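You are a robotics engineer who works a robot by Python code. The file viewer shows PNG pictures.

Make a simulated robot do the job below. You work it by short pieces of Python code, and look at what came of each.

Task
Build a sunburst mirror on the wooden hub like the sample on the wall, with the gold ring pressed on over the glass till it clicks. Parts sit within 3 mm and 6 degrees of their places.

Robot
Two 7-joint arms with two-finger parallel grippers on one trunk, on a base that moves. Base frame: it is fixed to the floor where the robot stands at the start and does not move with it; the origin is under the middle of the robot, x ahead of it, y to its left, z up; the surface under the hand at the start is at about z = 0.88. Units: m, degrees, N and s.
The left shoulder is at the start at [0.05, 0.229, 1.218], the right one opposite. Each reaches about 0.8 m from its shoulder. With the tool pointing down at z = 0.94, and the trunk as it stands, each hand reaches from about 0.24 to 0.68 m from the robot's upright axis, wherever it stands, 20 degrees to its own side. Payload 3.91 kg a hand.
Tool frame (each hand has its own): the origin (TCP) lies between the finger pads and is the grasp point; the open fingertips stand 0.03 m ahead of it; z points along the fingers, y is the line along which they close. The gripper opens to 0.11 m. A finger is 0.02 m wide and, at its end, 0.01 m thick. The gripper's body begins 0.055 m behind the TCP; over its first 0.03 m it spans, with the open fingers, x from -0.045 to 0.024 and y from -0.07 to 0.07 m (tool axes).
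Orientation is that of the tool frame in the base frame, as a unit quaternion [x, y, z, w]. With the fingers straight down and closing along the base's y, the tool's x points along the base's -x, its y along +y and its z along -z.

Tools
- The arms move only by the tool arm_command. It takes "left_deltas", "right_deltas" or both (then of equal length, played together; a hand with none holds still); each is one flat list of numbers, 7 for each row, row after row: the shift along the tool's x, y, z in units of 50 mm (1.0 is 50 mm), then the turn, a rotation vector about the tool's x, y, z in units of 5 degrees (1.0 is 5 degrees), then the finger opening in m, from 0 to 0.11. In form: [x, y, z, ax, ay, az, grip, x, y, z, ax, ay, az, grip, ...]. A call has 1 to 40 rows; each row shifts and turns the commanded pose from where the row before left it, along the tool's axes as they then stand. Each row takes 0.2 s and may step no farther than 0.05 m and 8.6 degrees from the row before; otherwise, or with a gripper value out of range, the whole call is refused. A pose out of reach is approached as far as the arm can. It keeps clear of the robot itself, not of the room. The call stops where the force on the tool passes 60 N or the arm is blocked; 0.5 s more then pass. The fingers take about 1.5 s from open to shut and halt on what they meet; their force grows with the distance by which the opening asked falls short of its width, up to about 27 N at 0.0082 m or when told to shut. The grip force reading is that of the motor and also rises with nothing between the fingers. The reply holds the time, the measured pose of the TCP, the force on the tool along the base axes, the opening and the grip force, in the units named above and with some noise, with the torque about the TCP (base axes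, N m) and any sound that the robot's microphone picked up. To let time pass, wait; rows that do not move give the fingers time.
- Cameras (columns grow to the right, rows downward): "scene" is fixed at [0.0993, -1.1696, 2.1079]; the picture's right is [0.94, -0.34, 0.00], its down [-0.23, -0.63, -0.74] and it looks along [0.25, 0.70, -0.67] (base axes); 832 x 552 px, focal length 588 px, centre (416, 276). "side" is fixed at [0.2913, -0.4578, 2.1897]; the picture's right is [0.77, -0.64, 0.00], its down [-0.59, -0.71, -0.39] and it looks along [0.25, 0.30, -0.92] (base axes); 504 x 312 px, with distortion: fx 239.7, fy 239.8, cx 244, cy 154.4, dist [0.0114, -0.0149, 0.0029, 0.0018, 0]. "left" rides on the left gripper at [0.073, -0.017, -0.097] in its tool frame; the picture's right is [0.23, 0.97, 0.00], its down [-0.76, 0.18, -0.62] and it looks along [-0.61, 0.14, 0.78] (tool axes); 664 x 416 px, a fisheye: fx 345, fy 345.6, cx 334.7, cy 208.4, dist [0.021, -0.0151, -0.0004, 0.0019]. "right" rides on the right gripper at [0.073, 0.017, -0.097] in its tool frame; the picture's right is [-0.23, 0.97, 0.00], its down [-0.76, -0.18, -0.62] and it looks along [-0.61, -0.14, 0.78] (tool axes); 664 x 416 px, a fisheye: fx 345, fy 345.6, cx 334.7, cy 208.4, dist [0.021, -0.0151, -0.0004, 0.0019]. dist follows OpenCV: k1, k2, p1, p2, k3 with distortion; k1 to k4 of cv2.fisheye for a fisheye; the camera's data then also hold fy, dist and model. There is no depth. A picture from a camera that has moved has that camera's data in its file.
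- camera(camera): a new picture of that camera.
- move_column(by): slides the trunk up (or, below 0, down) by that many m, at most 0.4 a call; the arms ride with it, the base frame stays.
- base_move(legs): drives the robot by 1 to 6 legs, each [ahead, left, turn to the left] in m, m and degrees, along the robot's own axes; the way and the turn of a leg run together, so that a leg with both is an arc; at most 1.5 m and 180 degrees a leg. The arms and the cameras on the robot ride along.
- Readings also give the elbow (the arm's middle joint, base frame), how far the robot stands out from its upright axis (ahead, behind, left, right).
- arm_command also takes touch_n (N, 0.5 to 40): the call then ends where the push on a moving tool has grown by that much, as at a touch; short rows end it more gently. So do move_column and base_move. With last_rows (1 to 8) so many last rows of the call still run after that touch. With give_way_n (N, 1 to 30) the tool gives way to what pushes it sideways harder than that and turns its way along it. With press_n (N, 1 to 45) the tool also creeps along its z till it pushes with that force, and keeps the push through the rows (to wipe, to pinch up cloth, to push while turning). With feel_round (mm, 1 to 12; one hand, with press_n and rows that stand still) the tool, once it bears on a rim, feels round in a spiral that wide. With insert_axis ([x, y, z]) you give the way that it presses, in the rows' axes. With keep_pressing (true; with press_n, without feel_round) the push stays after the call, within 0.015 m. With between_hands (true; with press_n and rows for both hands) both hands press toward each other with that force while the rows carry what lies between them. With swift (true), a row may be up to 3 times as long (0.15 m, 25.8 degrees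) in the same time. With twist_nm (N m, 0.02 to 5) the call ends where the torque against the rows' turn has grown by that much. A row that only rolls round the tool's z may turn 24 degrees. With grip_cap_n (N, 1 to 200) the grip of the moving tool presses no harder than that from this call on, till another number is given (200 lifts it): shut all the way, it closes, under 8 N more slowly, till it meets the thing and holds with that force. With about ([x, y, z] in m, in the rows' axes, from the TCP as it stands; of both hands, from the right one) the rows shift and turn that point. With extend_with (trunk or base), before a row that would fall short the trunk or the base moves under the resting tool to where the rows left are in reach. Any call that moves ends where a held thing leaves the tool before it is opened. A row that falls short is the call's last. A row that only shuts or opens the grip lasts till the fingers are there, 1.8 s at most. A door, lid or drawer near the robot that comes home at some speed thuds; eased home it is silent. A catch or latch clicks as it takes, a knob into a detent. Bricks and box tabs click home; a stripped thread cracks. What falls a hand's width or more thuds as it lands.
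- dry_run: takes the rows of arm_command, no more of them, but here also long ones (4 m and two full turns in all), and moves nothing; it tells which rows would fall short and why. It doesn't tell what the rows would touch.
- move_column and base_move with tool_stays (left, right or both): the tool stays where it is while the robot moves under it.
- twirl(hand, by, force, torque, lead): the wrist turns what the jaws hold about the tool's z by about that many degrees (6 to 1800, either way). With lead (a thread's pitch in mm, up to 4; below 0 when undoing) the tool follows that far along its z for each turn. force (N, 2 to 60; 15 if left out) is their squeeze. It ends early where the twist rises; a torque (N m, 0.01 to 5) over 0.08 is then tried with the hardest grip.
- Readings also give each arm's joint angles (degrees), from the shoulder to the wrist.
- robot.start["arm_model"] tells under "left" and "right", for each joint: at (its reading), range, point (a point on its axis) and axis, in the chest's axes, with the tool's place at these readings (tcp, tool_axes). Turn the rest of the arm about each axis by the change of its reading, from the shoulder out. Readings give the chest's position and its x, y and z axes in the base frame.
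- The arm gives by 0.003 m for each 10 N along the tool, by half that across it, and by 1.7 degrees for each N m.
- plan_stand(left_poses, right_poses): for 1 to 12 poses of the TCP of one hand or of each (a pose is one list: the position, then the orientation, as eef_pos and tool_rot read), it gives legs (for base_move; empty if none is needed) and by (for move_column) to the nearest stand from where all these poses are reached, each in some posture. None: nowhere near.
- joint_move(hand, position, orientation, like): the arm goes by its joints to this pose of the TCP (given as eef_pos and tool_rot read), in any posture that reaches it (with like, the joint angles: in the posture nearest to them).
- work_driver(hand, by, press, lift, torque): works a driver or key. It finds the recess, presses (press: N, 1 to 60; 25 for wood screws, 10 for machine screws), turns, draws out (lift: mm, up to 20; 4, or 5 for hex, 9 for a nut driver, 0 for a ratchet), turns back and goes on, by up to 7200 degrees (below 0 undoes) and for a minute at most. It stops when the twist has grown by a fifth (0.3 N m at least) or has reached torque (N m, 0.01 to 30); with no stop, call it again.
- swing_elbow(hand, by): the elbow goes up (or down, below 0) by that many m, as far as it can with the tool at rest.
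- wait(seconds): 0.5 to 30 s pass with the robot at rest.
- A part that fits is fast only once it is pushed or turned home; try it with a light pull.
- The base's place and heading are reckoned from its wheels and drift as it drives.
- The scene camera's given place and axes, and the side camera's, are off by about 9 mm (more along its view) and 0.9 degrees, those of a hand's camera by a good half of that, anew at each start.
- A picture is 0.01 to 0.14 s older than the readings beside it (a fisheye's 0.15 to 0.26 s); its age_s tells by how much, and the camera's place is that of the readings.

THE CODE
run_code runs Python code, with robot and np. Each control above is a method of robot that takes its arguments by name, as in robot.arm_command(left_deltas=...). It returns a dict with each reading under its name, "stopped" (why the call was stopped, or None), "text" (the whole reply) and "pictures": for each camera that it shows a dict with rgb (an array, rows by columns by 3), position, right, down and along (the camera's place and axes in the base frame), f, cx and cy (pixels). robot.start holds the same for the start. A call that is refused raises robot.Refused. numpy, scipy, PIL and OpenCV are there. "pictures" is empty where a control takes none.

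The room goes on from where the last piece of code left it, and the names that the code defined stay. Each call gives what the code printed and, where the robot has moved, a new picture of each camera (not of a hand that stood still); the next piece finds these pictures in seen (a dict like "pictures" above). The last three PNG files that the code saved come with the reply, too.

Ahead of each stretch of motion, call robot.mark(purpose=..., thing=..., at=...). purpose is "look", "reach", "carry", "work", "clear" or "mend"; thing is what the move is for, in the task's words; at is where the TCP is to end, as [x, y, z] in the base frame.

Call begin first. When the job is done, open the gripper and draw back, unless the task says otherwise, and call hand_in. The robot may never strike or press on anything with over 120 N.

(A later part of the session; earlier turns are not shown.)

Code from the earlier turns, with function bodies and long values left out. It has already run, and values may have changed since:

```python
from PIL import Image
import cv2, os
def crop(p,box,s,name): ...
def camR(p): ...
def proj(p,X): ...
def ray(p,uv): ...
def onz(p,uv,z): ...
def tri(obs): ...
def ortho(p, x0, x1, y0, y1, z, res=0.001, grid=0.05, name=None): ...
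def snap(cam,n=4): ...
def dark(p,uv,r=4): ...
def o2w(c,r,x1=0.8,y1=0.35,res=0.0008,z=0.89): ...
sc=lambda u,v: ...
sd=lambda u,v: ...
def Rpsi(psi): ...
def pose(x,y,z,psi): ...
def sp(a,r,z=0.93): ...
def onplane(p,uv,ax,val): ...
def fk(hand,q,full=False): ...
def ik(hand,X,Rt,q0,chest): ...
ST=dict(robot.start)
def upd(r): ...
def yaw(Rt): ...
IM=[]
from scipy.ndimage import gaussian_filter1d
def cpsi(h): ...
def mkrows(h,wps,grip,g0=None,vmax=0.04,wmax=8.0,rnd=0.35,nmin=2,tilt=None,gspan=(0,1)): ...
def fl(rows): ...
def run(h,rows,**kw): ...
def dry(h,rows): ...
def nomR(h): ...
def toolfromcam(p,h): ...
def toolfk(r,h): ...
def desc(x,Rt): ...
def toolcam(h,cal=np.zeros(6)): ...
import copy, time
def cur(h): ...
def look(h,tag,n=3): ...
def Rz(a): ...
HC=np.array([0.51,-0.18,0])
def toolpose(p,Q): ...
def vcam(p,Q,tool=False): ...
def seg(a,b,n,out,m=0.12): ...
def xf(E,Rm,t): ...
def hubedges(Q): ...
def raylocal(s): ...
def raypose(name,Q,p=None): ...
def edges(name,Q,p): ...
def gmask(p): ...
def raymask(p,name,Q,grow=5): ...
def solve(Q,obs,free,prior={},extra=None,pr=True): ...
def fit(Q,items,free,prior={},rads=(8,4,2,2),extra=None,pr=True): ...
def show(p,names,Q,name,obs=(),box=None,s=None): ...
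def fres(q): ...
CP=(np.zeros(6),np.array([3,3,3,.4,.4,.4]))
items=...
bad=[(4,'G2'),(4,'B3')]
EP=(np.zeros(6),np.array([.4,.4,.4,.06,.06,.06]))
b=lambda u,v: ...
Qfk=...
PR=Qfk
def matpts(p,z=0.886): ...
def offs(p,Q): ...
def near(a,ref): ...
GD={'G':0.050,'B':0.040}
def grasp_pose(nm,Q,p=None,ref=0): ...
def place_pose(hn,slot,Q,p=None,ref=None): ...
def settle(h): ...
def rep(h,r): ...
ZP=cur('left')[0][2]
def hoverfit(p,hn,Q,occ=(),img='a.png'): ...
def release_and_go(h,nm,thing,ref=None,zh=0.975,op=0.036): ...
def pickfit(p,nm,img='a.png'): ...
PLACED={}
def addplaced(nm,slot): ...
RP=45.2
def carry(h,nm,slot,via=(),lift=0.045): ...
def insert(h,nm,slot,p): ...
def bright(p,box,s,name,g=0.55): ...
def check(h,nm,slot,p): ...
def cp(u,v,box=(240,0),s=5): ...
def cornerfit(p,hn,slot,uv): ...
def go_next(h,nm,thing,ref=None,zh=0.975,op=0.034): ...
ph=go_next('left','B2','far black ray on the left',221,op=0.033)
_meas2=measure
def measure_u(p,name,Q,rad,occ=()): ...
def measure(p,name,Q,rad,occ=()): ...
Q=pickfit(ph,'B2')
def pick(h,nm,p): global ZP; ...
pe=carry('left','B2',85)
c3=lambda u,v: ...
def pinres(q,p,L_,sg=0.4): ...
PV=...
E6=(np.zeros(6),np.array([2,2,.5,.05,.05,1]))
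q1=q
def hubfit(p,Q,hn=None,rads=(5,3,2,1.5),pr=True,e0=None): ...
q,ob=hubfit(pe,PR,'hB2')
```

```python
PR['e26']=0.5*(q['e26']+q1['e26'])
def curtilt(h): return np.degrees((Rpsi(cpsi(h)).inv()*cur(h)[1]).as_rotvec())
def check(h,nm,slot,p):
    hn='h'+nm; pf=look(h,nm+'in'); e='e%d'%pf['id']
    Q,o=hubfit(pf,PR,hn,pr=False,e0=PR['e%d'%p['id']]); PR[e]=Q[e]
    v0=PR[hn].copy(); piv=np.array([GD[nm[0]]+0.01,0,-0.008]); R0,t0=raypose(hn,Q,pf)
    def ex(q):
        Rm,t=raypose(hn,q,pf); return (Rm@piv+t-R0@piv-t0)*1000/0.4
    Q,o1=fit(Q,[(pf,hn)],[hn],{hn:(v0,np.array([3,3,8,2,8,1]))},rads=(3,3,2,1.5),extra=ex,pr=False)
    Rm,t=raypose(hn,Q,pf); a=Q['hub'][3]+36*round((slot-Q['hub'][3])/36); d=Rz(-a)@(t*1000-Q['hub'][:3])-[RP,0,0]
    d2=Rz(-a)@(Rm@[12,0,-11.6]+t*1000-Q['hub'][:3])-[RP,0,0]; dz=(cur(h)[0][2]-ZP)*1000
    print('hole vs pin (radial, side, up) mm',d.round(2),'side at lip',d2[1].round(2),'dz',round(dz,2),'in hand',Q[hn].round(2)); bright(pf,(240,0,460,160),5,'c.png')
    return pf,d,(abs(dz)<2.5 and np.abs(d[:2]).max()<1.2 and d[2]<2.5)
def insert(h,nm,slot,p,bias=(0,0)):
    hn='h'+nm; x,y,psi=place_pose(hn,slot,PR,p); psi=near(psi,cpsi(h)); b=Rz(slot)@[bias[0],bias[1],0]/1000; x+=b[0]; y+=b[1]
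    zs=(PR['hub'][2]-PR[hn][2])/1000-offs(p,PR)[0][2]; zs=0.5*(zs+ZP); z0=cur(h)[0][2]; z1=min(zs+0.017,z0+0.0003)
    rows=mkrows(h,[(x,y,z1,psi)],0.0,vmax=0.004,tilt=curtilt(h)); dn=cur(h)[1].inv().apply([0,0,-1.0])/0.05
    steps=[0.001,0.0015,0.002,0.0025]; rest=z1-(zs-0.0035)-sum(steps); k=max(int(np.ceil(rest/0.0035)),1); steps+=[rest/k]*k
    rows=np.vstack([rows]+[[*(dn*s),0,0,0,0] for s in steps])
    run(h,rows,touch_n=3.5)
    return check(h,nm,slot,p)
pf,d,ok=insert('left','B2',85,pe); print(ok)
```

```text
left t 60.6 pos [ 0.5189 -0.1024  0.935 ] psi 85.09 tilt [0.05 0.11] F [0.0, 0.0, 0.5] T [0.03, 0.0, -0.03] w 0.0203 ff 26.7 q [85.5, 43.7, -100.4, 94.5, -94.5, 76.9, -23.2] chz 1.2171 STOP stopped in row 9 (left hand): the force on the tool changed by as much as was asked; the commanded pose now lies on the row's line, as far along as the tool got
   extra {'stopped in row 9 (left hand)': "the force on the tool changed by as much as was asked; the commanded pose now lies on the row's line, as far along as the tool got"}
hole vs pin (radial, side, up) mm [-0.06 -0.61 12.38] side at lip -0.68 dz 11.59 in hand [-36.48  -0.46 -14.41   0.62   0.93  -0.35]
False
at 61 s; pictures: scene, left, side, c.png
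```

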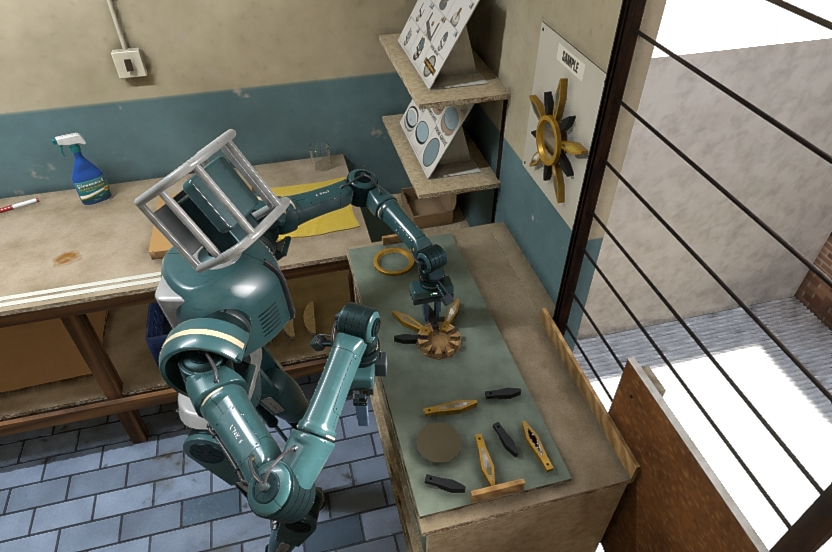

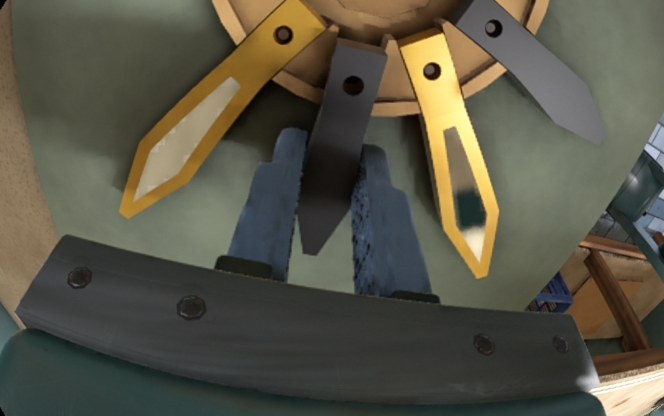

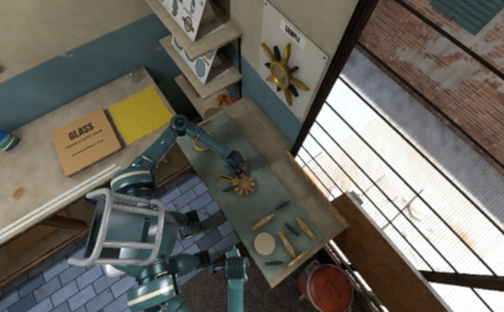

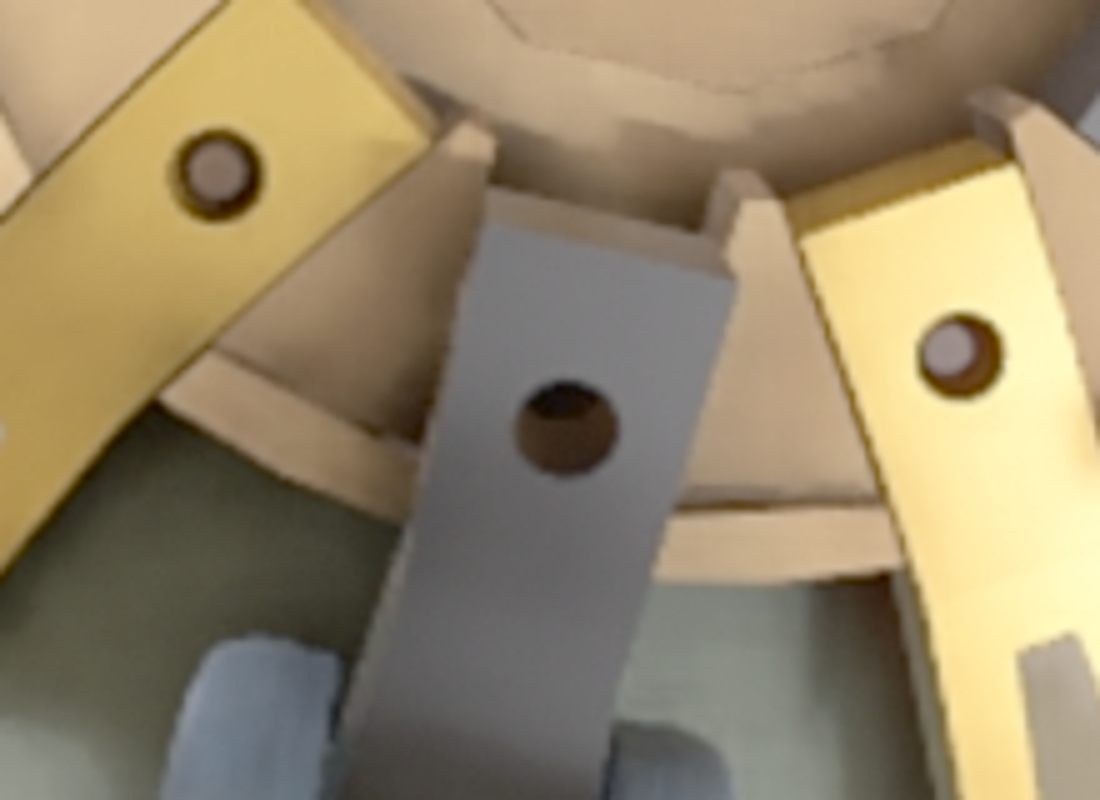

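```python
def nudge(h,nm,slot,pf,dr,ds,up=0.0004):
    Ri=cur(h)[1].inv(); d=Rz(slot)@[dr,ds,0]/1000+[0,0,up]; rows=[[*(Ri.apply(d)/0.05),0,0,0,0],[0]*7]
    steps=[0.001,0.002]; rest=cur(h)[0][2]+up-(ZP-0.0035)-sum(steps); k=max(int(np.ceil(rest/0.003)),1); steps+=[rest/k]*k
    rows+=[[*(Ri.apply([0,0,-s])/0.05),0,0,0,0] for s in steps]
    run(h,rows,touch_n=3.5); return check(h,nm,slot,pf)
pf,d,ok=nudge('left','B2',85,pf,0.0,0.8); print(ok)
```

```text
left t 63.1 pos [ 0.5184 -0.1015  0.9234] psi 85.02 tilt [0.08 0.15] F [-0.4, -0.5, 1.0] T [0.03, 0.04, -0.01] w 0.0203 ff 27.3 q [84.2, 43.5, -100.7, 94.0, -95.5, 75.8, -23.3] chz 1.2171 STOP stopped in row 9 (left hand): the force on the tool changed by as much as was asked; the commanded pose now lies on the row's line, as far along as the tool got
   extra {'stopped in row 9 (left hand)': "the force on the tool changed by as much as was asked; the commanded pose now lies on the row's line, as far along as the tool got"}
hole vs pin (radial, side, up) mm [ 0.24 -0.12  0.81] side at lip -0.15 dz 0.01 in hand [-36.54  -0.35 -14.29   0.49   0.95  -0.12]
True
at 63 s; pictures: scene, left, side, c.png
```

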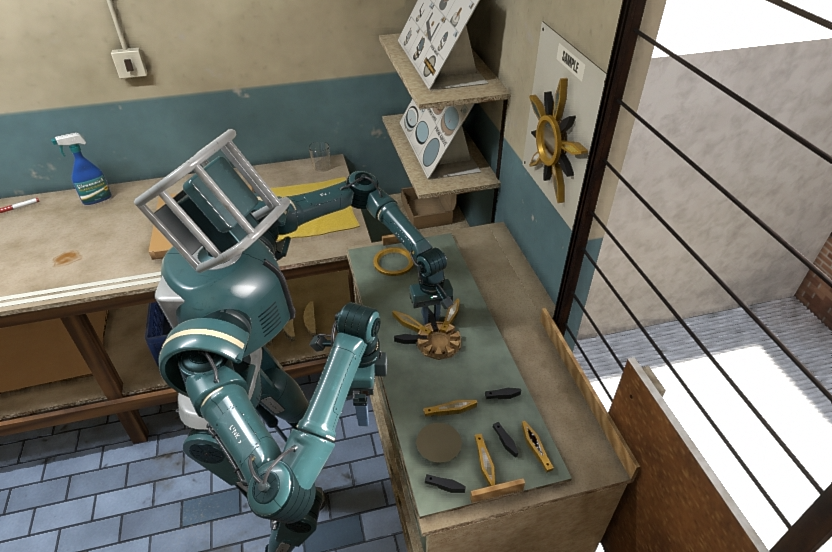

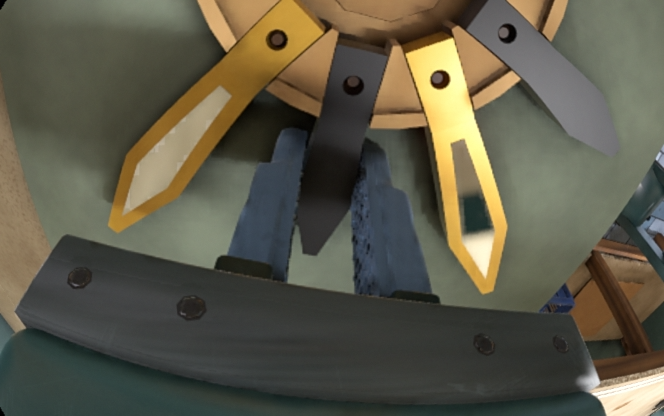

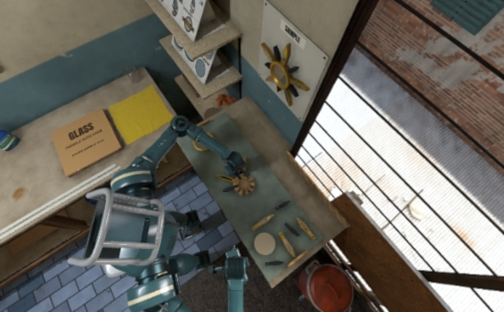

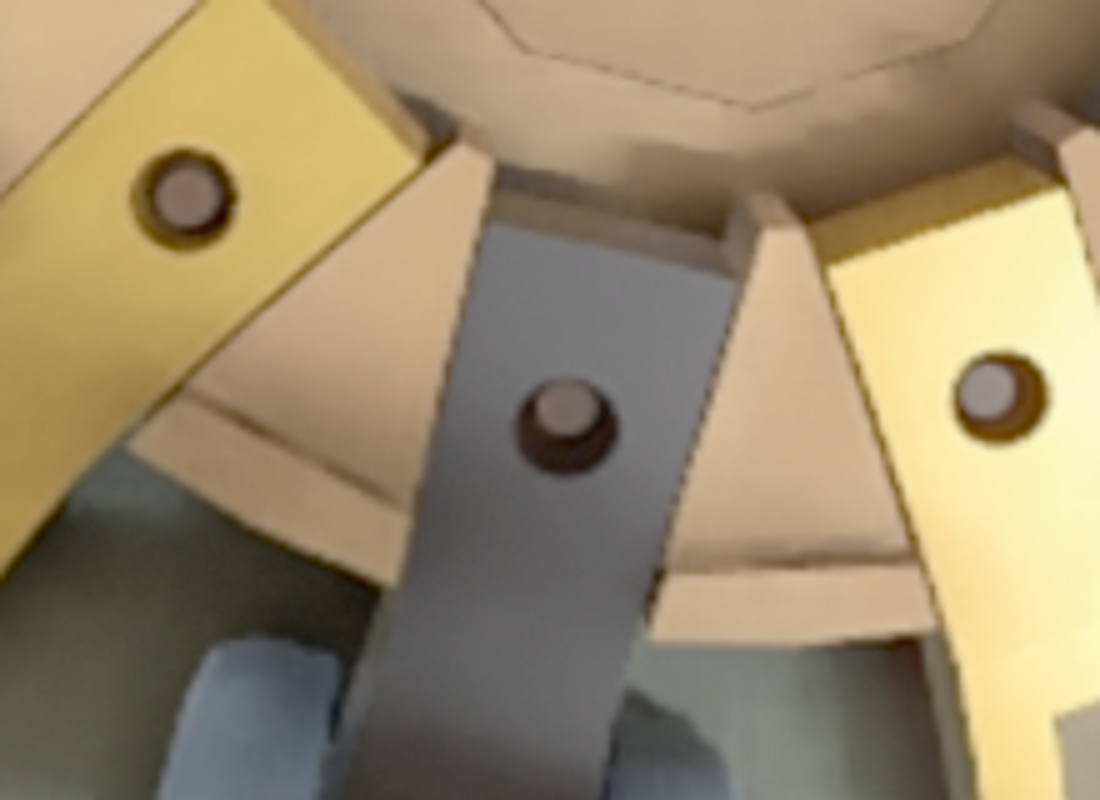

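```python
addplaced('B2',85)
p0=cur('left')[0]; robot.mark(purpose='clear',thing='black ray in the hub',at=[0.52,-0.115,1.04])
run('left',[[0,0,0,0,0,0,0.032]])
run('left',mkrows('left',[(p0[0],p0[1],0.97,cpsi('left')),(0.52,-0.115,1.04,cpsi('left'))],0.05,g0=0.032,gspan=(0.45,1)))
pl=look('left','lifted')
print([(p['id'],p['tag']) for p in IM])
crop(IM[16],(400,0,630,230),4,'a.png'); crop(IM[25],(0,90,230,320),4,'b.png'); crop(IM[17],(400,20,664,290),4,'c.png')
```

```text
left t 63.6 pos [ 0.5184 -0.1015  0.9233] psi 85.12 tilt [0.08 0.16] F [-0.04, 0.16, 0.52] T [-0.03, -0.03, 0.01] w 0.0323 ff 0.0 q [84.2, 43.5, -100.7, 94.0, -95.5, 75.8, -23.2] chz 1.2171  
left t 65.1 pos [ 0.5198 -0.1147  1.0401] psi 84.87 tilt [-0.3   0.18] F [-0.6, -0.7, -0.4] T [-0.06, 0.01, 0.02] w 0.0504 ff 0.1 q [94.6, 43.0, -94.0, 95.2, -86.5, 89.1, -23.0] chz 1.2171  
[(0, 'start'), (1, 'start'), (2, 's1'), (3, 's1'), (4, 'hub1'), (5, 'G2h'), (6, 'G2pre'), (7, 'G2closed'), (8, 'G2hover'), (9, 'G2in'), (10, 'released'), (11, 'G1h'), (12, 'G1closed'), (13, 'G1hover'), (14, 'G1in'), (15, 'released'), (16, 'B1h'), (17, 'B1closed'), (18, 'B1hover'), (19, 'B1in'), (20, 'B1stuck'), (21, 'B1in'), (22, 'B1in'), (23, 'released'), (24, 'B2h'), (25, 'B2closed'), (26, 'B2hover'), (27, 'B2in'), (28, 'B2in'), (29, 'lifted')]
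at 65 s; pictures: scene, left, side, a.png, b.png, c.png
```

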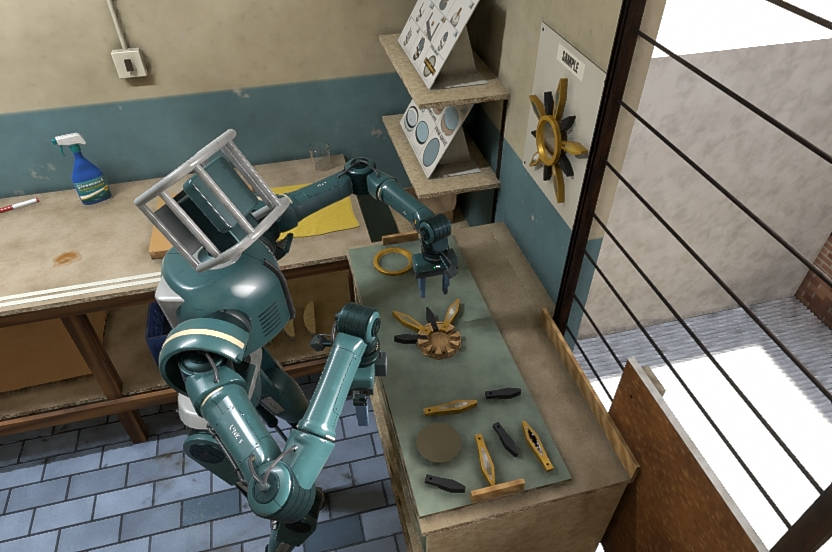

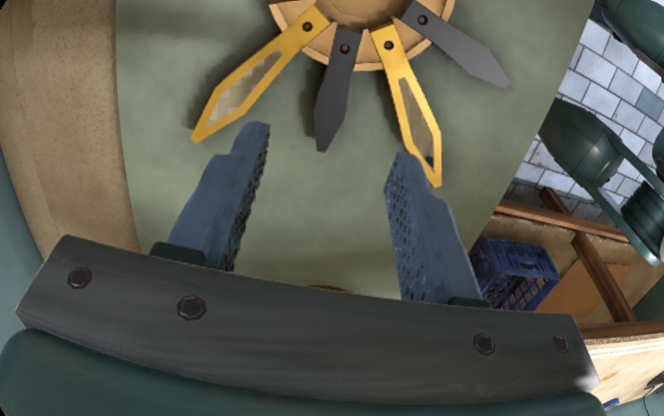

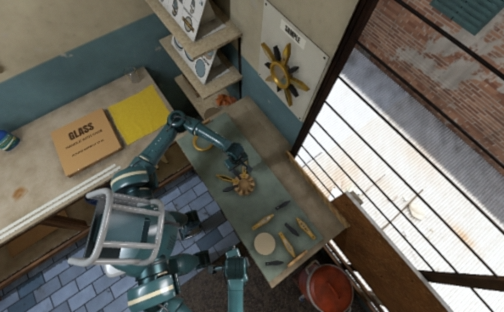

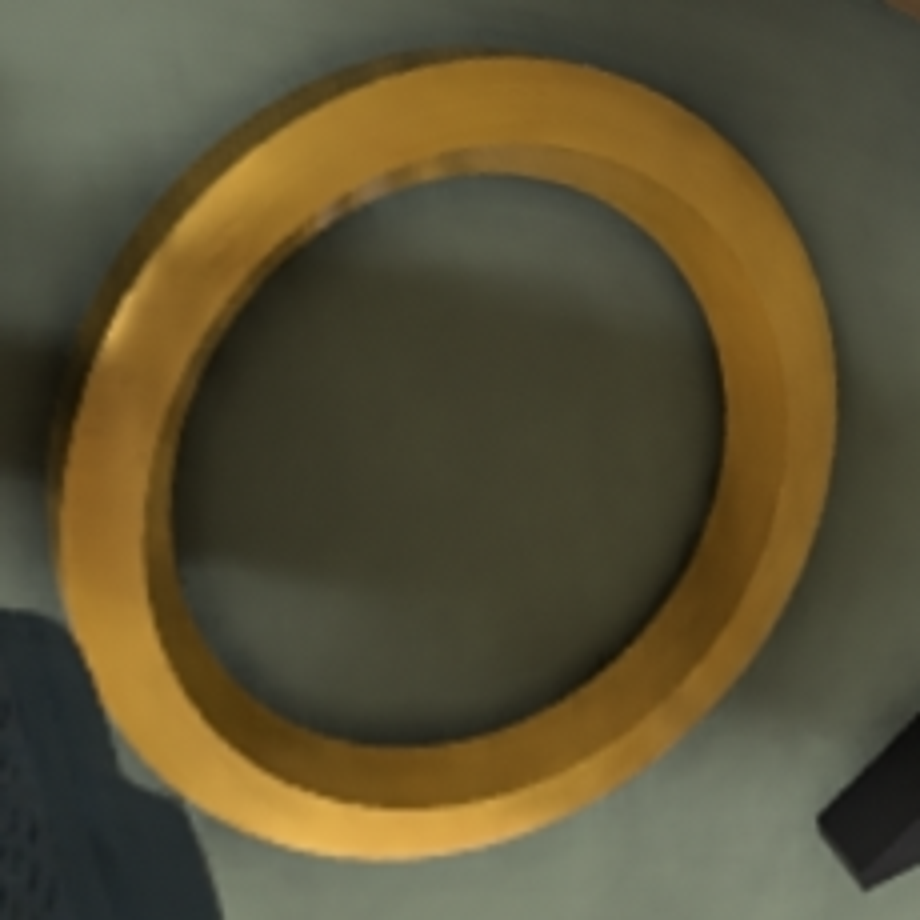

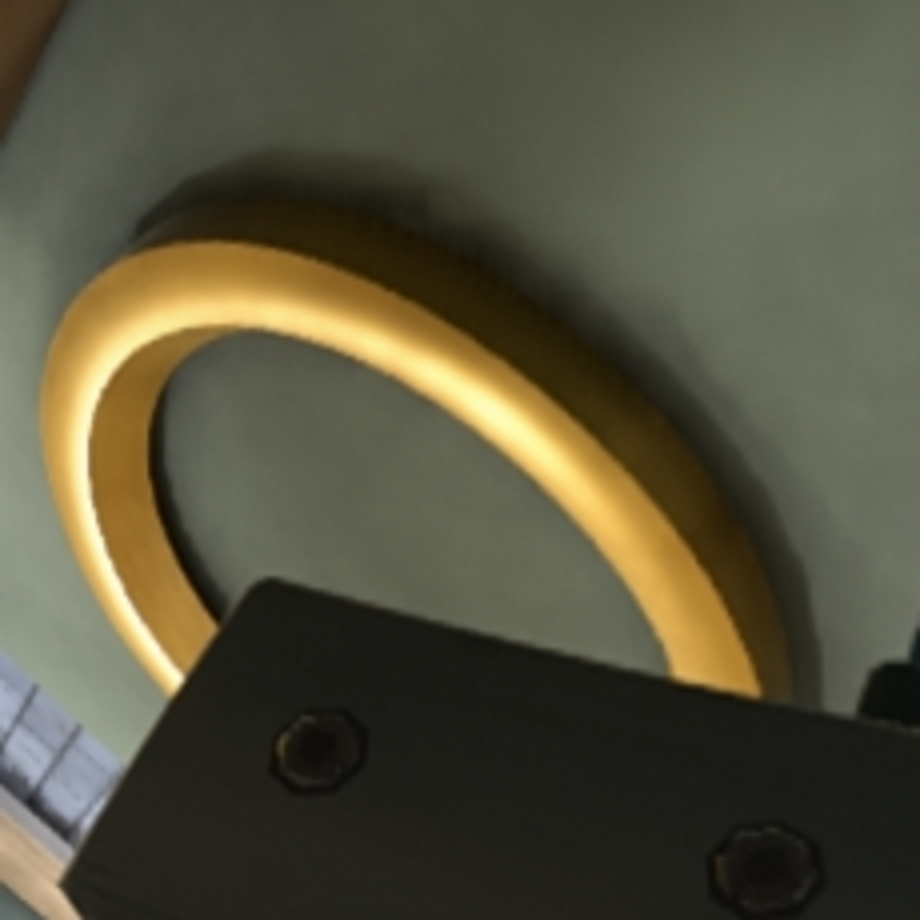

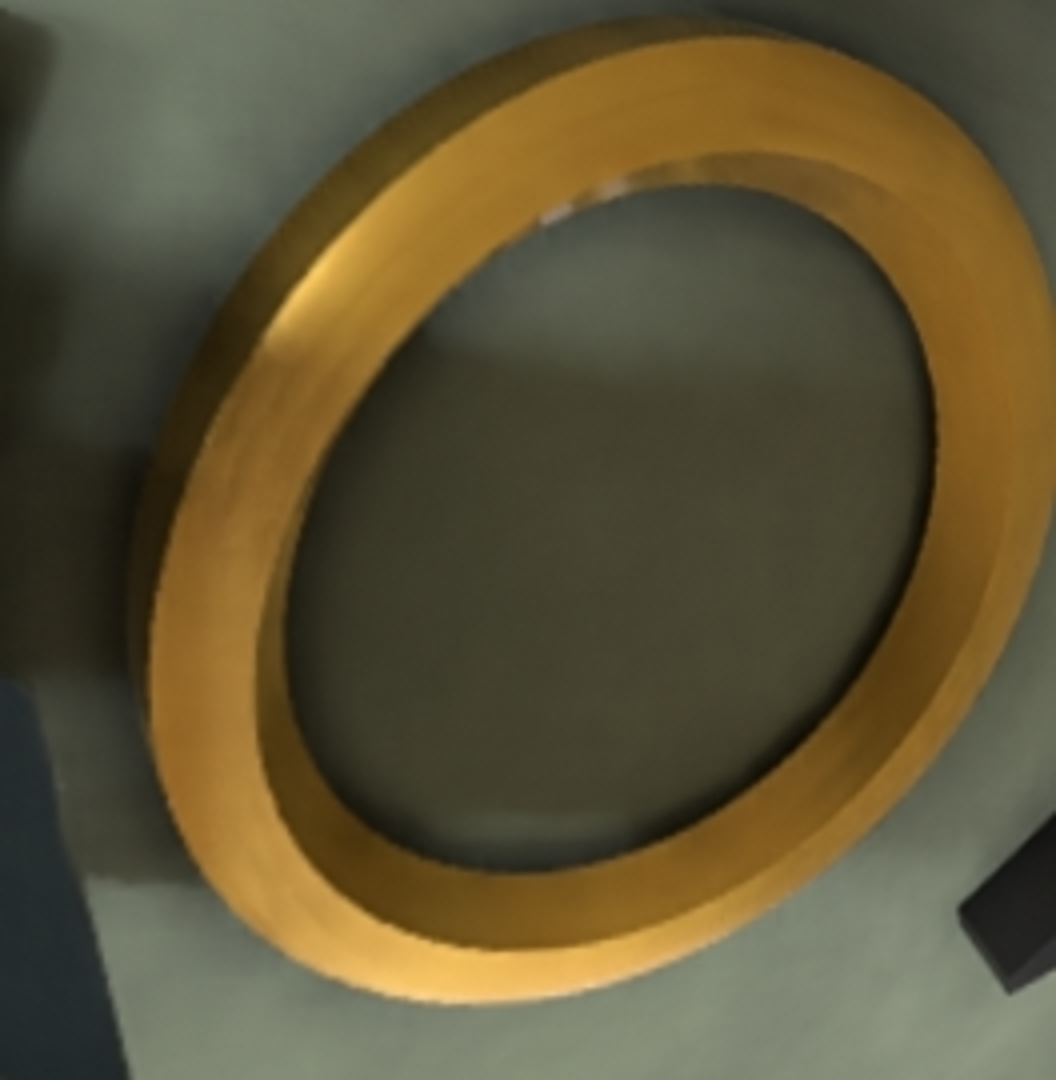

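```python
robot.mark(purpose='reach',thing='gold ray on the right',at=[0.39,-0.26,1.16])
r=upd(robot.base_move(legs=[[0,0,36]])); rep('left',r); rep('right',r); print(r['robot x, y, heading'],r['chest position'])
STAND=2
pr0=look('right','s2'); pl0=look('left','s2')
```

```text
left t 67.0 pos [0.4029 0.1959 1.0399] psi 121.35 tilt [-0.2  -0.04] F [0.5, 0.3, -0.1] T [0.02, -0.03, 0.03] w 0.0504 ff 0.0 q [94.6, 43.0, -94.0, 95.3, -86.6, 89.0, -23.0] chz 1.2171  
right t 67.0 pos [ 0.3902 -0.2567  1.1598] psi 16.47 tilt [-0.   -0.05] F [-0.2, -0.4, -0.5] T [-0.04, 0.03, 0.0] w 0.11 ff 0.0 q [87.0, 55.8, -58.4, 123.0, -74.6, 115.1, -109.8] chz 1.2171  
[-0.0091, -0.1386, 16.6] [-0.0086, -0.136, 1.2171]
at 67 s; pictures: scene, right, left, side
```

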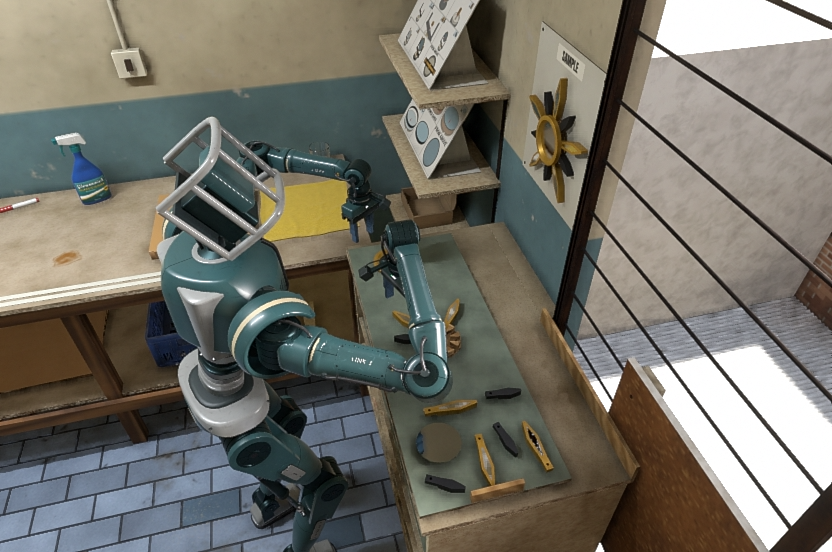

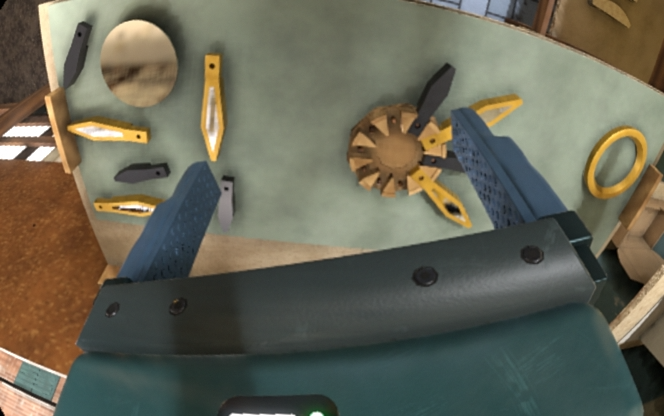

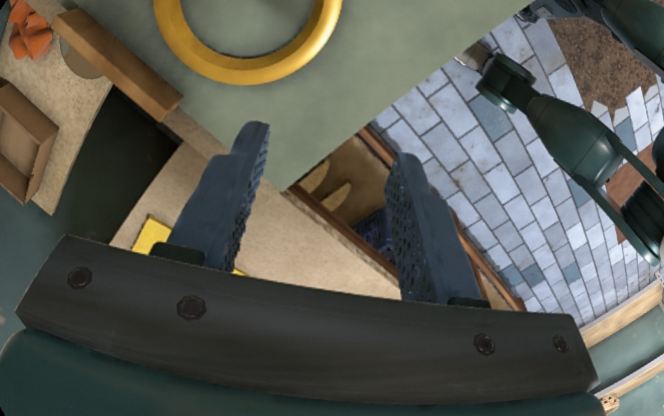

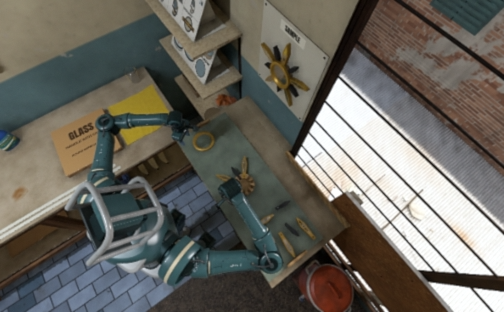

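```python
Q=dict(PR); OB=[]
for nm in ('hub','G3','B3','B5','G5','G2','B1'):
    q,ob=fit(PR,[(pr0,nm,tuple(PLACED) if nm=='hub' else ())],[('hub',[0,1,3])] if nm=='hub' else [nm],{nm:(PR[nm],np.array([10,10,1,1.])[:len(PR[nm])])},rads=(8,5,3,2,1.5) if nm!='hub' else (5,3,2,1.5),pr=False); print(nm,(q[nm]-PR[nm]).round(2),len(ob[0]['i'])); OB+=ob
e='e%d'%pr0['id']; Q[e]=np.zeros(6)
for k in (0.03,0.2): Q=solve(Q,[dict(o,n=o['n']*k,w=o['w']/k) for o in OB],['st2',e],{e:EP},None,False)
its=[(pr0,'hub',tuple(PLACED))]+[(pr0,nm) for nm in ('G3','B3','B5','G5','G2','B1')]
Q,ob=fit(Q,its,['st2',e],{e:EP},(3,2,1.5))
v=vcam(pr0,Q); print(onz(v,[(157,172),(115,178),(95,207)],0.908))
Q['B4'][:2]=onz(v,(157,172),0.908)[:2]*1000; Q['G4'][:2]=onz(v,(95,208),0.908)[:2]*1000+[0,12]
Q,ob2=fit(Q,[(pr0,'B4'),(pr0,'G4')],['B4','G4'],{k:(Q[k].copy(),np.array([5,5,2.])) for k in ('B4','G4')},(6,4,3,2,1.5))
show(pr0,['G3','B3','B5','G5','B4','G4'],Q,'a.png',ob+ob2,s=4); show(pr0,['hub',*PLACED],Q,'b.png',ob,s=4);
```

```text
hub [-4.22  4.76  0.    1.19] 45
G3 [ 0.99  0.69 -1.26] 22
B3 [ 1.68 -2.67  0.05] 7
B5 [12.5  10.67  1.18] 140
G5 [11.1  13.72  1.28] 140
G2 [ 1.67 14.8   1.13] 101
B1 [ 2.45 12.76  2.26] 131
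  st2 [ -2.96 -13.72  -1.47] +- [0.5  0.47 0.07]
  e30 [ 0.   -0.    0.57 -0.02  0.05 -0.  ] +- [0.4  0.4  0.17 0.04 0.05 0.06]
  res [(30, 'hub', 152, 0.3), (30, 'G3', 104, 0.26), (30, 'B3', 64, 0.24), (30, 'B5', 140, 0.15), (30, 'G5', 140, 0.23), (30, 'G2', 101, 0.22), (30, 'B1', 130, 0.39)] cost 62.9
[[ 0.5429 -0.4937  0.908 ]
 [ 0.5528 -0.5676  0.908 ]
 [ 0.6073 -0.63    0.908 ]]
  B4 [ 544.09 -493.05  -82.58] +- [0.22 0.34 0.33]
  G4 [ 606.06 -618.3    89.66] +- [0.33 0.52 0.38]
  res [(30, 'B4', 140, 0.13), (30, 'G4', 118, 0.35)] cost 15.7
at 67 s; pictures: a.png, b.png
```

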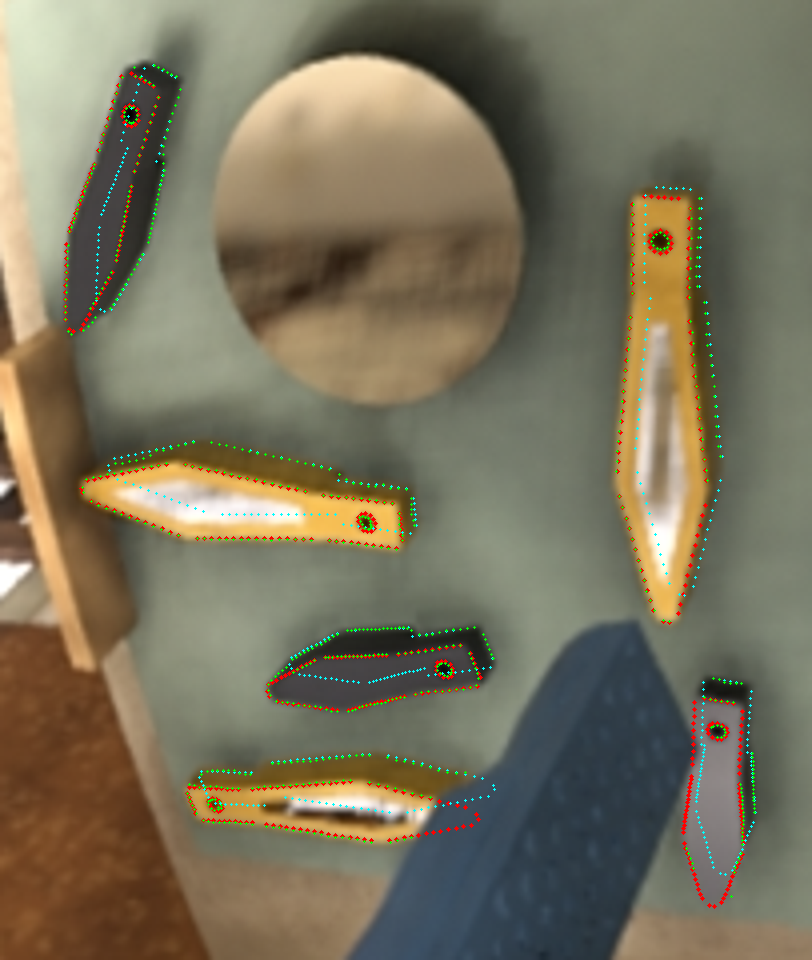

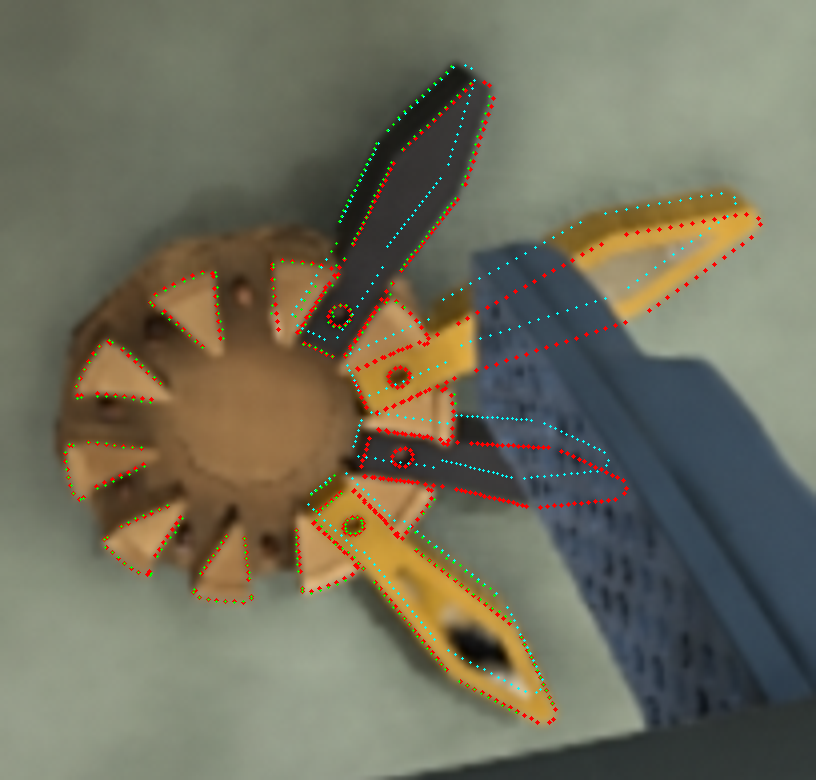

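```python
PR=Q; s2=PR['st2'].copy(); Zi=Rz(-s2[2])[:2,:2]; hc=HC[:2]*1000
def tonew(xy): return Zi@(np.array(xy)-hc-s2[:2])+hc
for k in ('G1','G2','G3','G4','G5','B1','B2','B3','B4','B5'): PR[k]=np.r_[tonew(PR[k][:2]),PR[k][2]-s2[2]]
PR['hub']=np.r_[tonew(PR['hub'][:2]),PR['hub'][2],PR['hub'][3]-s2[2]]
for k in ('st0','st1','st2'): PR[k]=np.r_[Zi@(PR[k][:2]-s2[:2]),PR[k][2]-s2[2]]
print(PR['hub'],{k:PR[k] for k in ('G3','G4','G5','B3','B4','B5')})
for nm,ref in (('G4',-270),('G5',-100),('B4',-85),('B5',-35),('G3',0),('B3',0)):
    g=grasp_pose(nm,PR,None,ref); rows=mkrows('right',[(g[0],g[1],0.975,g[3]),g],0.05,vmax=0.05,wmax=8.5); print(nm,end=' '); dry('right',rows)
robot.mark(purpose='reach',thing='far black ray on the right',at=[float(v) for v in g[:3]])
r=run('right',mkrows('right',[(g[0],g[1],0.975,g[3])],0.05,g0=0.11)); settle('right')
ph=look('right','B3h'); Q=pickfit(ph,'B3'); print(PR['B3'])
```

```text
[ 514.4958 -170.7221  908.0197   14.764 ] {'G3': array([ 414.2052, -384.2393,   -5.2576]), 'G4': array([ 619.9104, -601.8882,   91.135 ]), 'G5': array([ 499.8817, -494.5978,  -97.5896]), 'B3': array([ 575.1008, -383.5574,   -9.2946]), 'B4': array([ 554.7411, -478.2703,  -81.1103]), 'B5': array([ 360.3916, -555.0472,  -33.4497])}
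G4 dry 37 every row is in reach
G5 dry 16 every row is in reach
B4 dry 14 every row is in reach
B5 dry 10 every row is in reach
G3 dry 8 every row is in reach
B3 dry 9 every row is in reach
right t 69.5 pos [ 0.6117 -0.3894  0.9749] psi -9.08 tilt [-0.08 -0.21] F [-0.2, 0.7, -0.1] T [0.0, 0.0, -0.04] w 0.0498 ff 0.0 q [76.3, 57.4, -77.9, 73.7, -97.3, 88.6, -138.8] chz 1.215  
  B3 [ 573.16 -385.33  -15.65] +- [0.53 0.29 0.25]
  e32 [0.   0.   0.28 0.   0.   0.  ] +- [0.67]
  res [(32, 'B3', 35, 0.79)] cost 11.0
[ 575.1008 -383.5574   -9.2946]
at 70 s; pictures: scene, right, side, a.png
```

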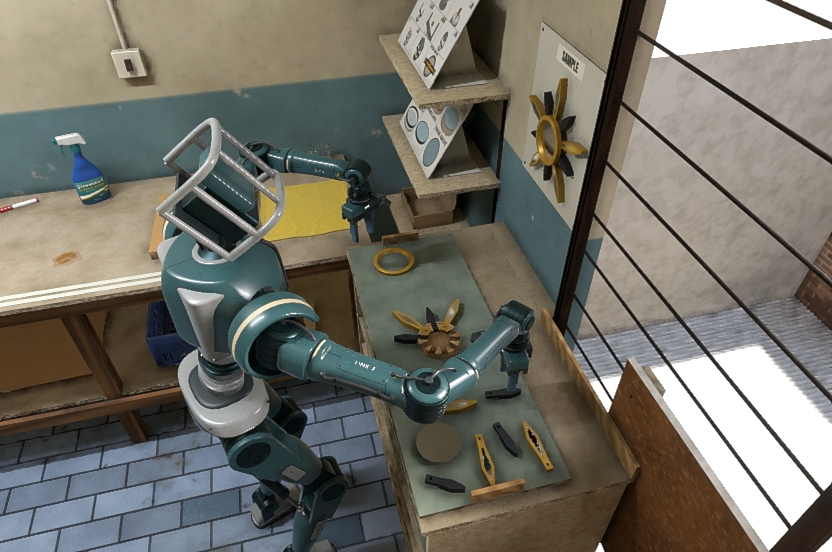

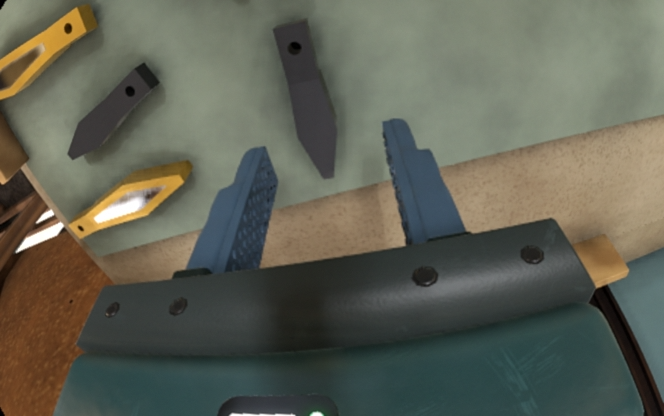

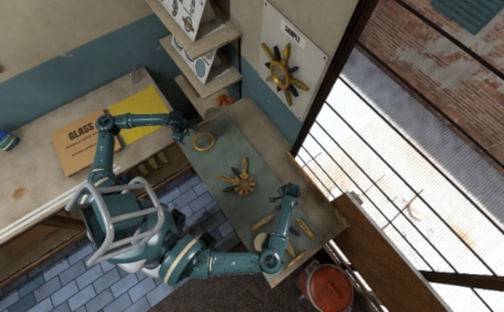

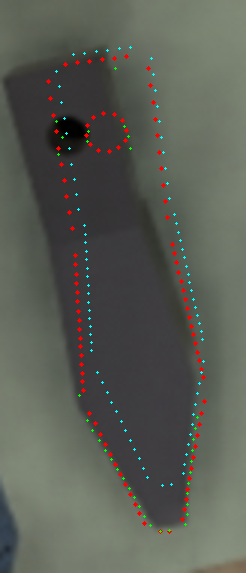

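```python
v=vcam(ph,PR)
for nm,uv in (('B3',(295,47)),('B4',(130,91)),('G5',(68,28)),('G4',(80,228))): print(nm,onz(v,dark(ph,uv,7 if nm!='G4' else 3),0.908)[:2]*1000-PR[nm][:2])
for p in (pr0,ph,IM[3],IM[1]): print(desc(*p['fk']),desc(*p['rd']),desc(*p['cm']))
print(ST['chest axes'],ST['chest position'],ST['robot x, y, heading'])
print(proj(vcam(ph,PR,True),[[0.0097,-0.0255,0.03],[0.0097,0.0255,0.03]]))
pl1=look('left','s2b'); d=np.abs(pl1['rgb'].astype(int)-pl0['rgb']).astype(np.uint8); Image.fromarray(np.vstack([d,pl1['rgb']])).save('a.png')
```

```text
B3 [-4.6563 -6.6863]
B4 [-5.3984 -7.5438]
G5 [-5.235  -6.6787]
G4 [-6.7772 -8.9336]
[ 390.17 -256.69 1159.81   16.47   -0.     -0.05] [ 390.5  -255.5  1158.8    16.55    0.02   -0.11] [ 391.89 -255.01 1159.47   16.61   -0.01   -0.11]
[ 611.9  -389.86  974.98   -9.17    0.07   -0.25] [ 612.6  -389.8   976.     -9.18   -0.02   -0.23] [ 613.23 -386.48  974.59   -9.2     0.05   -0.25]
[ 239.16 -471.06 1159.45  -20.08   -0.02   -0.05] [ 239.8  -471.7  1158.9   -20.15   -0.13   -0.09] [ 241.41 -469.58 1159.43  -20.06    0.04    0.01]
[ 348.69 -228.82 1159.65    0.01   -0.     -0.05] [ 347.9  -229.1  1159.7    -0.      0.11    0.11] [ 349.08 -227.64 1160.42    0.04   -0.08   -0.05]
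[[0.9588, 0.2839, 0.0], [-0.2839, 0.9588, 0.0], [0.0, 0.0, 1.0]] [-0.0085, -0.1365, 1.215] [-0.0091, -0.1386, 16.6]
[[264.9926 145.7191]
 [380.9511 121.776 ]]
at 70 s; pictures: a.png
```

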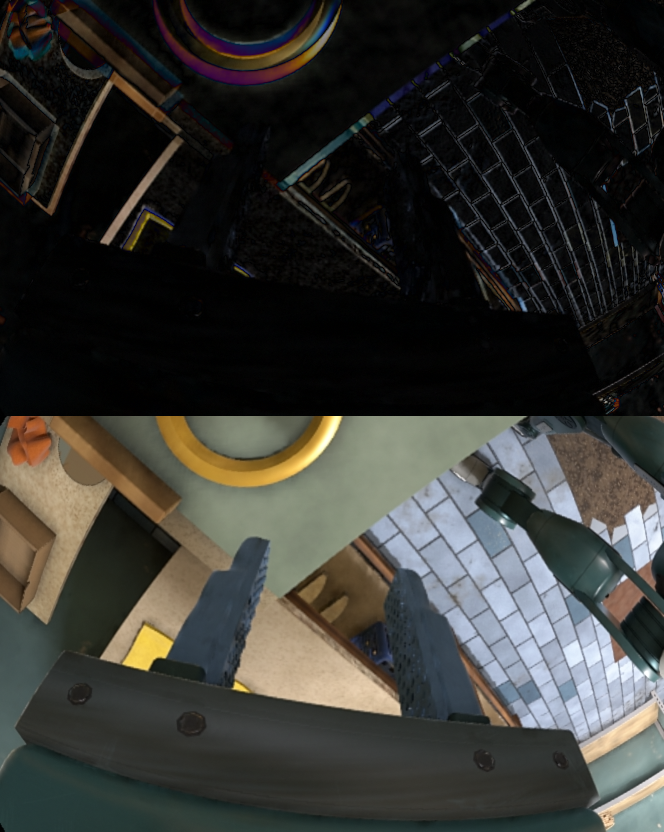

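```python
for i in (2,3): IM[i]['stand']=3
for i in (30,31): IM[i]['stand']=4
Q=dict(PR); Q['st3']=Q['st1'].copy(); Q['st4']=np.zeros(3); Q['e32']=np.zeros(6); Q['st2']=np.array([1.5,6.,0.9])
for k in ('G1','G2','B1','B2'): Q[k+'t']=np.r_[tonew(Qfk[k][:2]),Qfk[k][2]-s2[2]]
Q,ob=fit(Q,[(ph,k) for k in ('B3','B4','G5','G4')],['st2'],{},(8,5,3,2,1.5))
ITEMS=[(IM[i],nm+'t' if nm in ('G1','G2','B1','B2') else nm) for i,nm in items if (i,nm) not in bad]
ITEMS+=[(IM[11],'G1t'),(IM[11],'B1t'),(IM[11],'hub',('G2',)),(IM[16],'B1t'),(IM[24],'B2t'),(IM[7],'B2t'),(IM[8],'hub',('hG2',)),(IM[9],'hub',('hG2',)),(IM[8],'G1t'),(IM[13],'hub',('hG1','G2')),(IM[18],'hub',('hB1','G1','G2'))]
ITEMS+=[(pr0,'hub',tuple(PLACED))]+[(pr0,k) for k in ('G3','B3','B5','G5','B4','G4')]+[(ph,k) for k in ('B3','B4','G5','G4')]
vs=sorted({it[0]['id'] for it in ITEMS}); EP2=(np.zeros(6),np.array([.6,.6,.5,.08,.08,.15]))
pri={'cal_left':CP,'cal_right':CP,'fing':(np.array([10,30,0.]),np.array([.5,.3,.3])),'arm_right':(np.zeros(3),1.0),'gs':(PR['gs'].copy(),np.array([.1,.03,.3,.3,.1,.5,.1,.03,.3,.3])),'bs':(PR['bs'].copy(),np.array([.1,.03,.3,.3,.1,.5,.1,.03,.3,.3])),'hubs':(PR['hubs'].copy(),np.array([.02,1,1,.3,.2,1,1]))}
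pri.update({'e%d'%i:EP2 for i in vs})
for i in vs: Q.setdefault('e%d'%i,np.zeros(6))
Q['e9']=Q['e8'].copy()
free=['cal_left','cal_right','fing','st0','st2','st3','st4','arm_right','hub',('hubs',[0,3,4]),'gs','bs','zt','G1t','G2t','G3','G4','G5','B1t','B2t','B3','B4','B5']+['e%d'%i for i in vs]
t0=time.time(); Q,ob=fit(Q,ITEMS,free,pri,(4,2,1.5),fres); print(time.time()-t0)
show(ph,['B3','B4','G5','G4'],Q,'a.png',ob,s=3);
```

```text
st2 [1.06 6.92 0.75] +- [0.25 0.07 0.04]
  res [(32, 'B3', 92, 0.15), (32, 'B4', 107, 0.19), (32, 'G5', 83, 0.25), (32, 'G4', 136, 0.26)] cost 25.5
  cal_left [-3.77  4.44  4.91  0.68  0.03  0.08] +- [0.3  0.23 0.51 0.06 0.08 0.09]
  cal_right [-1.16  3.32 -5.17  0.16 -0.08 -0.31] +- [0.36 0.3  0.58 0.07 0.09 0.11]
  fing [ 9.75 30.    0.64] +- [0.09 0.3  0.16]
  st0 [ 2.18 11.15  1.46] +- [0.83 0.78 0.15]
  st2 [1.36 7.66 1.15] +- [1.25 1.05 0.23]
  st3 [ 2.95 16.48  1.77] +- [0.78 0.73 0.14]
  st4 [0.68 1.69 0.34] +- [1.06 1.03 0.21]
  arm_right [ 0.12 -0.36  0.77] +- [0.71 0.68 0.54]
  hub [ 514.74 -169.67  908.81   14.8 ] +- [0.3  0.29 0.58 0.11]
  hubs [  8.26  32.5   55.    58.45   2.87  46.   -10.  ] +- [0.02 0.09 0.09]
  gs [ 12.57   8.14  17.59  75.    14.38 120.48   3.19   3.21  16.84  10.48] +- [0.09 0.03 0.29 0.26 0.07 0.31 0.09 0.03 0.23 0.26]
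  bs [12.15  8.07 18.11 48.59 11.09 78.3   3.05  3.26 17.48 11.59] +- [0.09 0.03 0.29 0.25 0.06 0.27 0.08 0.03 0.24 0.23]
  zt [908.79] +- [0.62]
  G1t [ 490.97 -125.39  113.3 ] +- [0.9  1.29 9.25]
  G2t [ 553.58 -128.72   50.26] +- [ 0.91  0.67 11.41]
  G3 [ 415.04 -383.16   -5.33] +- [0.64 0.47 0.17]
  G4 [ 621.46 -601.18   91.23] +- [1.13 0.83 0.18]
  G5 [ 500.96 -493.97  -97.49] +- [0.87 0.61 0.18]
  B1t [ 469.94 -152.19  158.28] +- [0.45 0.39 0.92]
  B2t [ 517.04 -126.73   82.2 ] +- [0.39 0.6  1.1 ]
  B3 [ 575.91 -382.13   -9.27] +- [0.69 0.49 0.18]
  B4 [ 555.76 -477.23  -80.71] +- [0.84 0.59 0.2 ]
  B5 [ 361.37 -554.09  -33.41] +- [0.98 0.69 0.21]
  e0 [-0.05  0.05  0.15 -0.01 -0.   -0.01] +- [0.55 0.54 0.46 0.07 0.07 0.12]
  e1 [ 0.05 -0.05 -0.09  0.07 -0.   -0.01] +- [0.55 0.54 0.35 0.06 0.07 0.12]
  e2 [ 0.01  0.08  0.76 -0.02 -0.01  0.  ] +- [0.54 0.54 0.37 0.06 0.07 0.12]
  e3 [-0.01 -0.08  0.19  0.   -0.03 -0.01] +- [0.54 0.54 0.43 0.07 0.07 0.12]
  e4 [-0.19  0.22 -0.2   0.08  0.03  0.11] +- [0.36 0.32 0.28 0.06 0.07 0.08]
  e5 [ 0.  0.  0. -0.  0. -0.] +- [0.6  0.6  0.5  0.08 0.08 0.15]
  e7 [-0.  0.  0.  0. -0.  0.] +- [0.6  0.6  0.5  0.08 0.08 0.15]
  e8 [ 0.86 -0.08  0.17 -0.   -0.01  0.13] +- [0.3  0.32 0.31 0.08 0.08 0.11]
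  e9 [ 0.47  0.09 -0.48  0.01 -0.02  0.02] +- [0.29 0.32 0.28 0.08 0.08 0.1 ]
  e11 [-0.49  0.58 -0.08 -0.03  0.01  0.1 ] +- [0.45 0.42 0.39 0.07 0.08 0.1 ]
  e13 [-0.77 -0.9  -0.63  0.    0.02 -0.15] +- [0.34 0.29 0.33 0.08 0.08 0.12]
  e16 [0. 0. 0. 0. 0. 0.] +- [0.6  0.6  0.5  0.08 0.08 0.15]
  e18 [ 0.37  0.3   0.19 -0.02 -0.   -0.13] +- [0.38 0.32 0.3  0.08 0.08 0.11]
  e24 [0. 0. 0. 0. 0. 0.] +- [0.6  0.6  0.5  0.08 0.08 0.15]
  e30 [-0.   -0.    0.04 -0.02  0.01 -0.  ] +- [0.6  0.6  0.33 0.06 0.07 0.15]
  e32 [-0.    0.    0.05 -0.01  0.01 -0.03] +- [0.6  0.6  0.39 0.07 0.08 0.15]
  res [(0, 'hub', 239, 0.19), (1, 'hub', 240, 0.27), (2, 'hub', 240, 0.21), (3, 'hub', 240, 0.23), (4, 'hub', 233, 0.17), (0, 'G2t', 2, 1.29), (2, 'G2t', 19, 0.5), (0, 'G1t', 2, 0.23), (1, 'G1t', 3, 0.16), (2, 'G1t', 5, 1.12), (4, 'G1t', 5, 0.95), (1, 'G3', 122, 0.33), (2, 'G3', 63, 0.18), (4, 'G3', 134, 0.1), (0, 'B2t', 47, 0.42), (2, 'B2t', 38, 0.58), (0, 'B1t', 48, 1.0), (2, 'B1t', 23, 0.6), (2, 'B3', 116, 0.11), (1, 'B3', 72, 0.23), (2, 'G5', 98, 0.16), (1, 'B5', 140, 0.1), (2, 'B5', 140, 0.08), (3, 'B5', 86, 0.17), (11, 'G1t', 8, 0.95), (11, 'B1t', 44, 0.66), (11, 'hub', 143, 0.22), (8, 'hub', 46, 0.18), (9, 'hub', 58, 0.22), (8, 'G1t', 1, 7.39), (13, 'hub', 48, 0.28), (18, 'hub', 58, 0.23), (30, 'hub', 149, 0.24), (30, 'G3', 104, 0.2), (30, 'B3', 67, 0.21), (30, 'B5', 140, 0.12), (30, 'G5', 140, 0.2), (30, 'B4', 140, 0.15), (30, 'G4', 118, 0.31), (32, 'B3', 91, 0.09), (32, 'B4', 107, 0.12), (32, 'G5', 83, 0.19), (32, 'G4', 136, 0.14)] cost 276.4
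23.62435793876648
at 70 s; pictures: a.png
```

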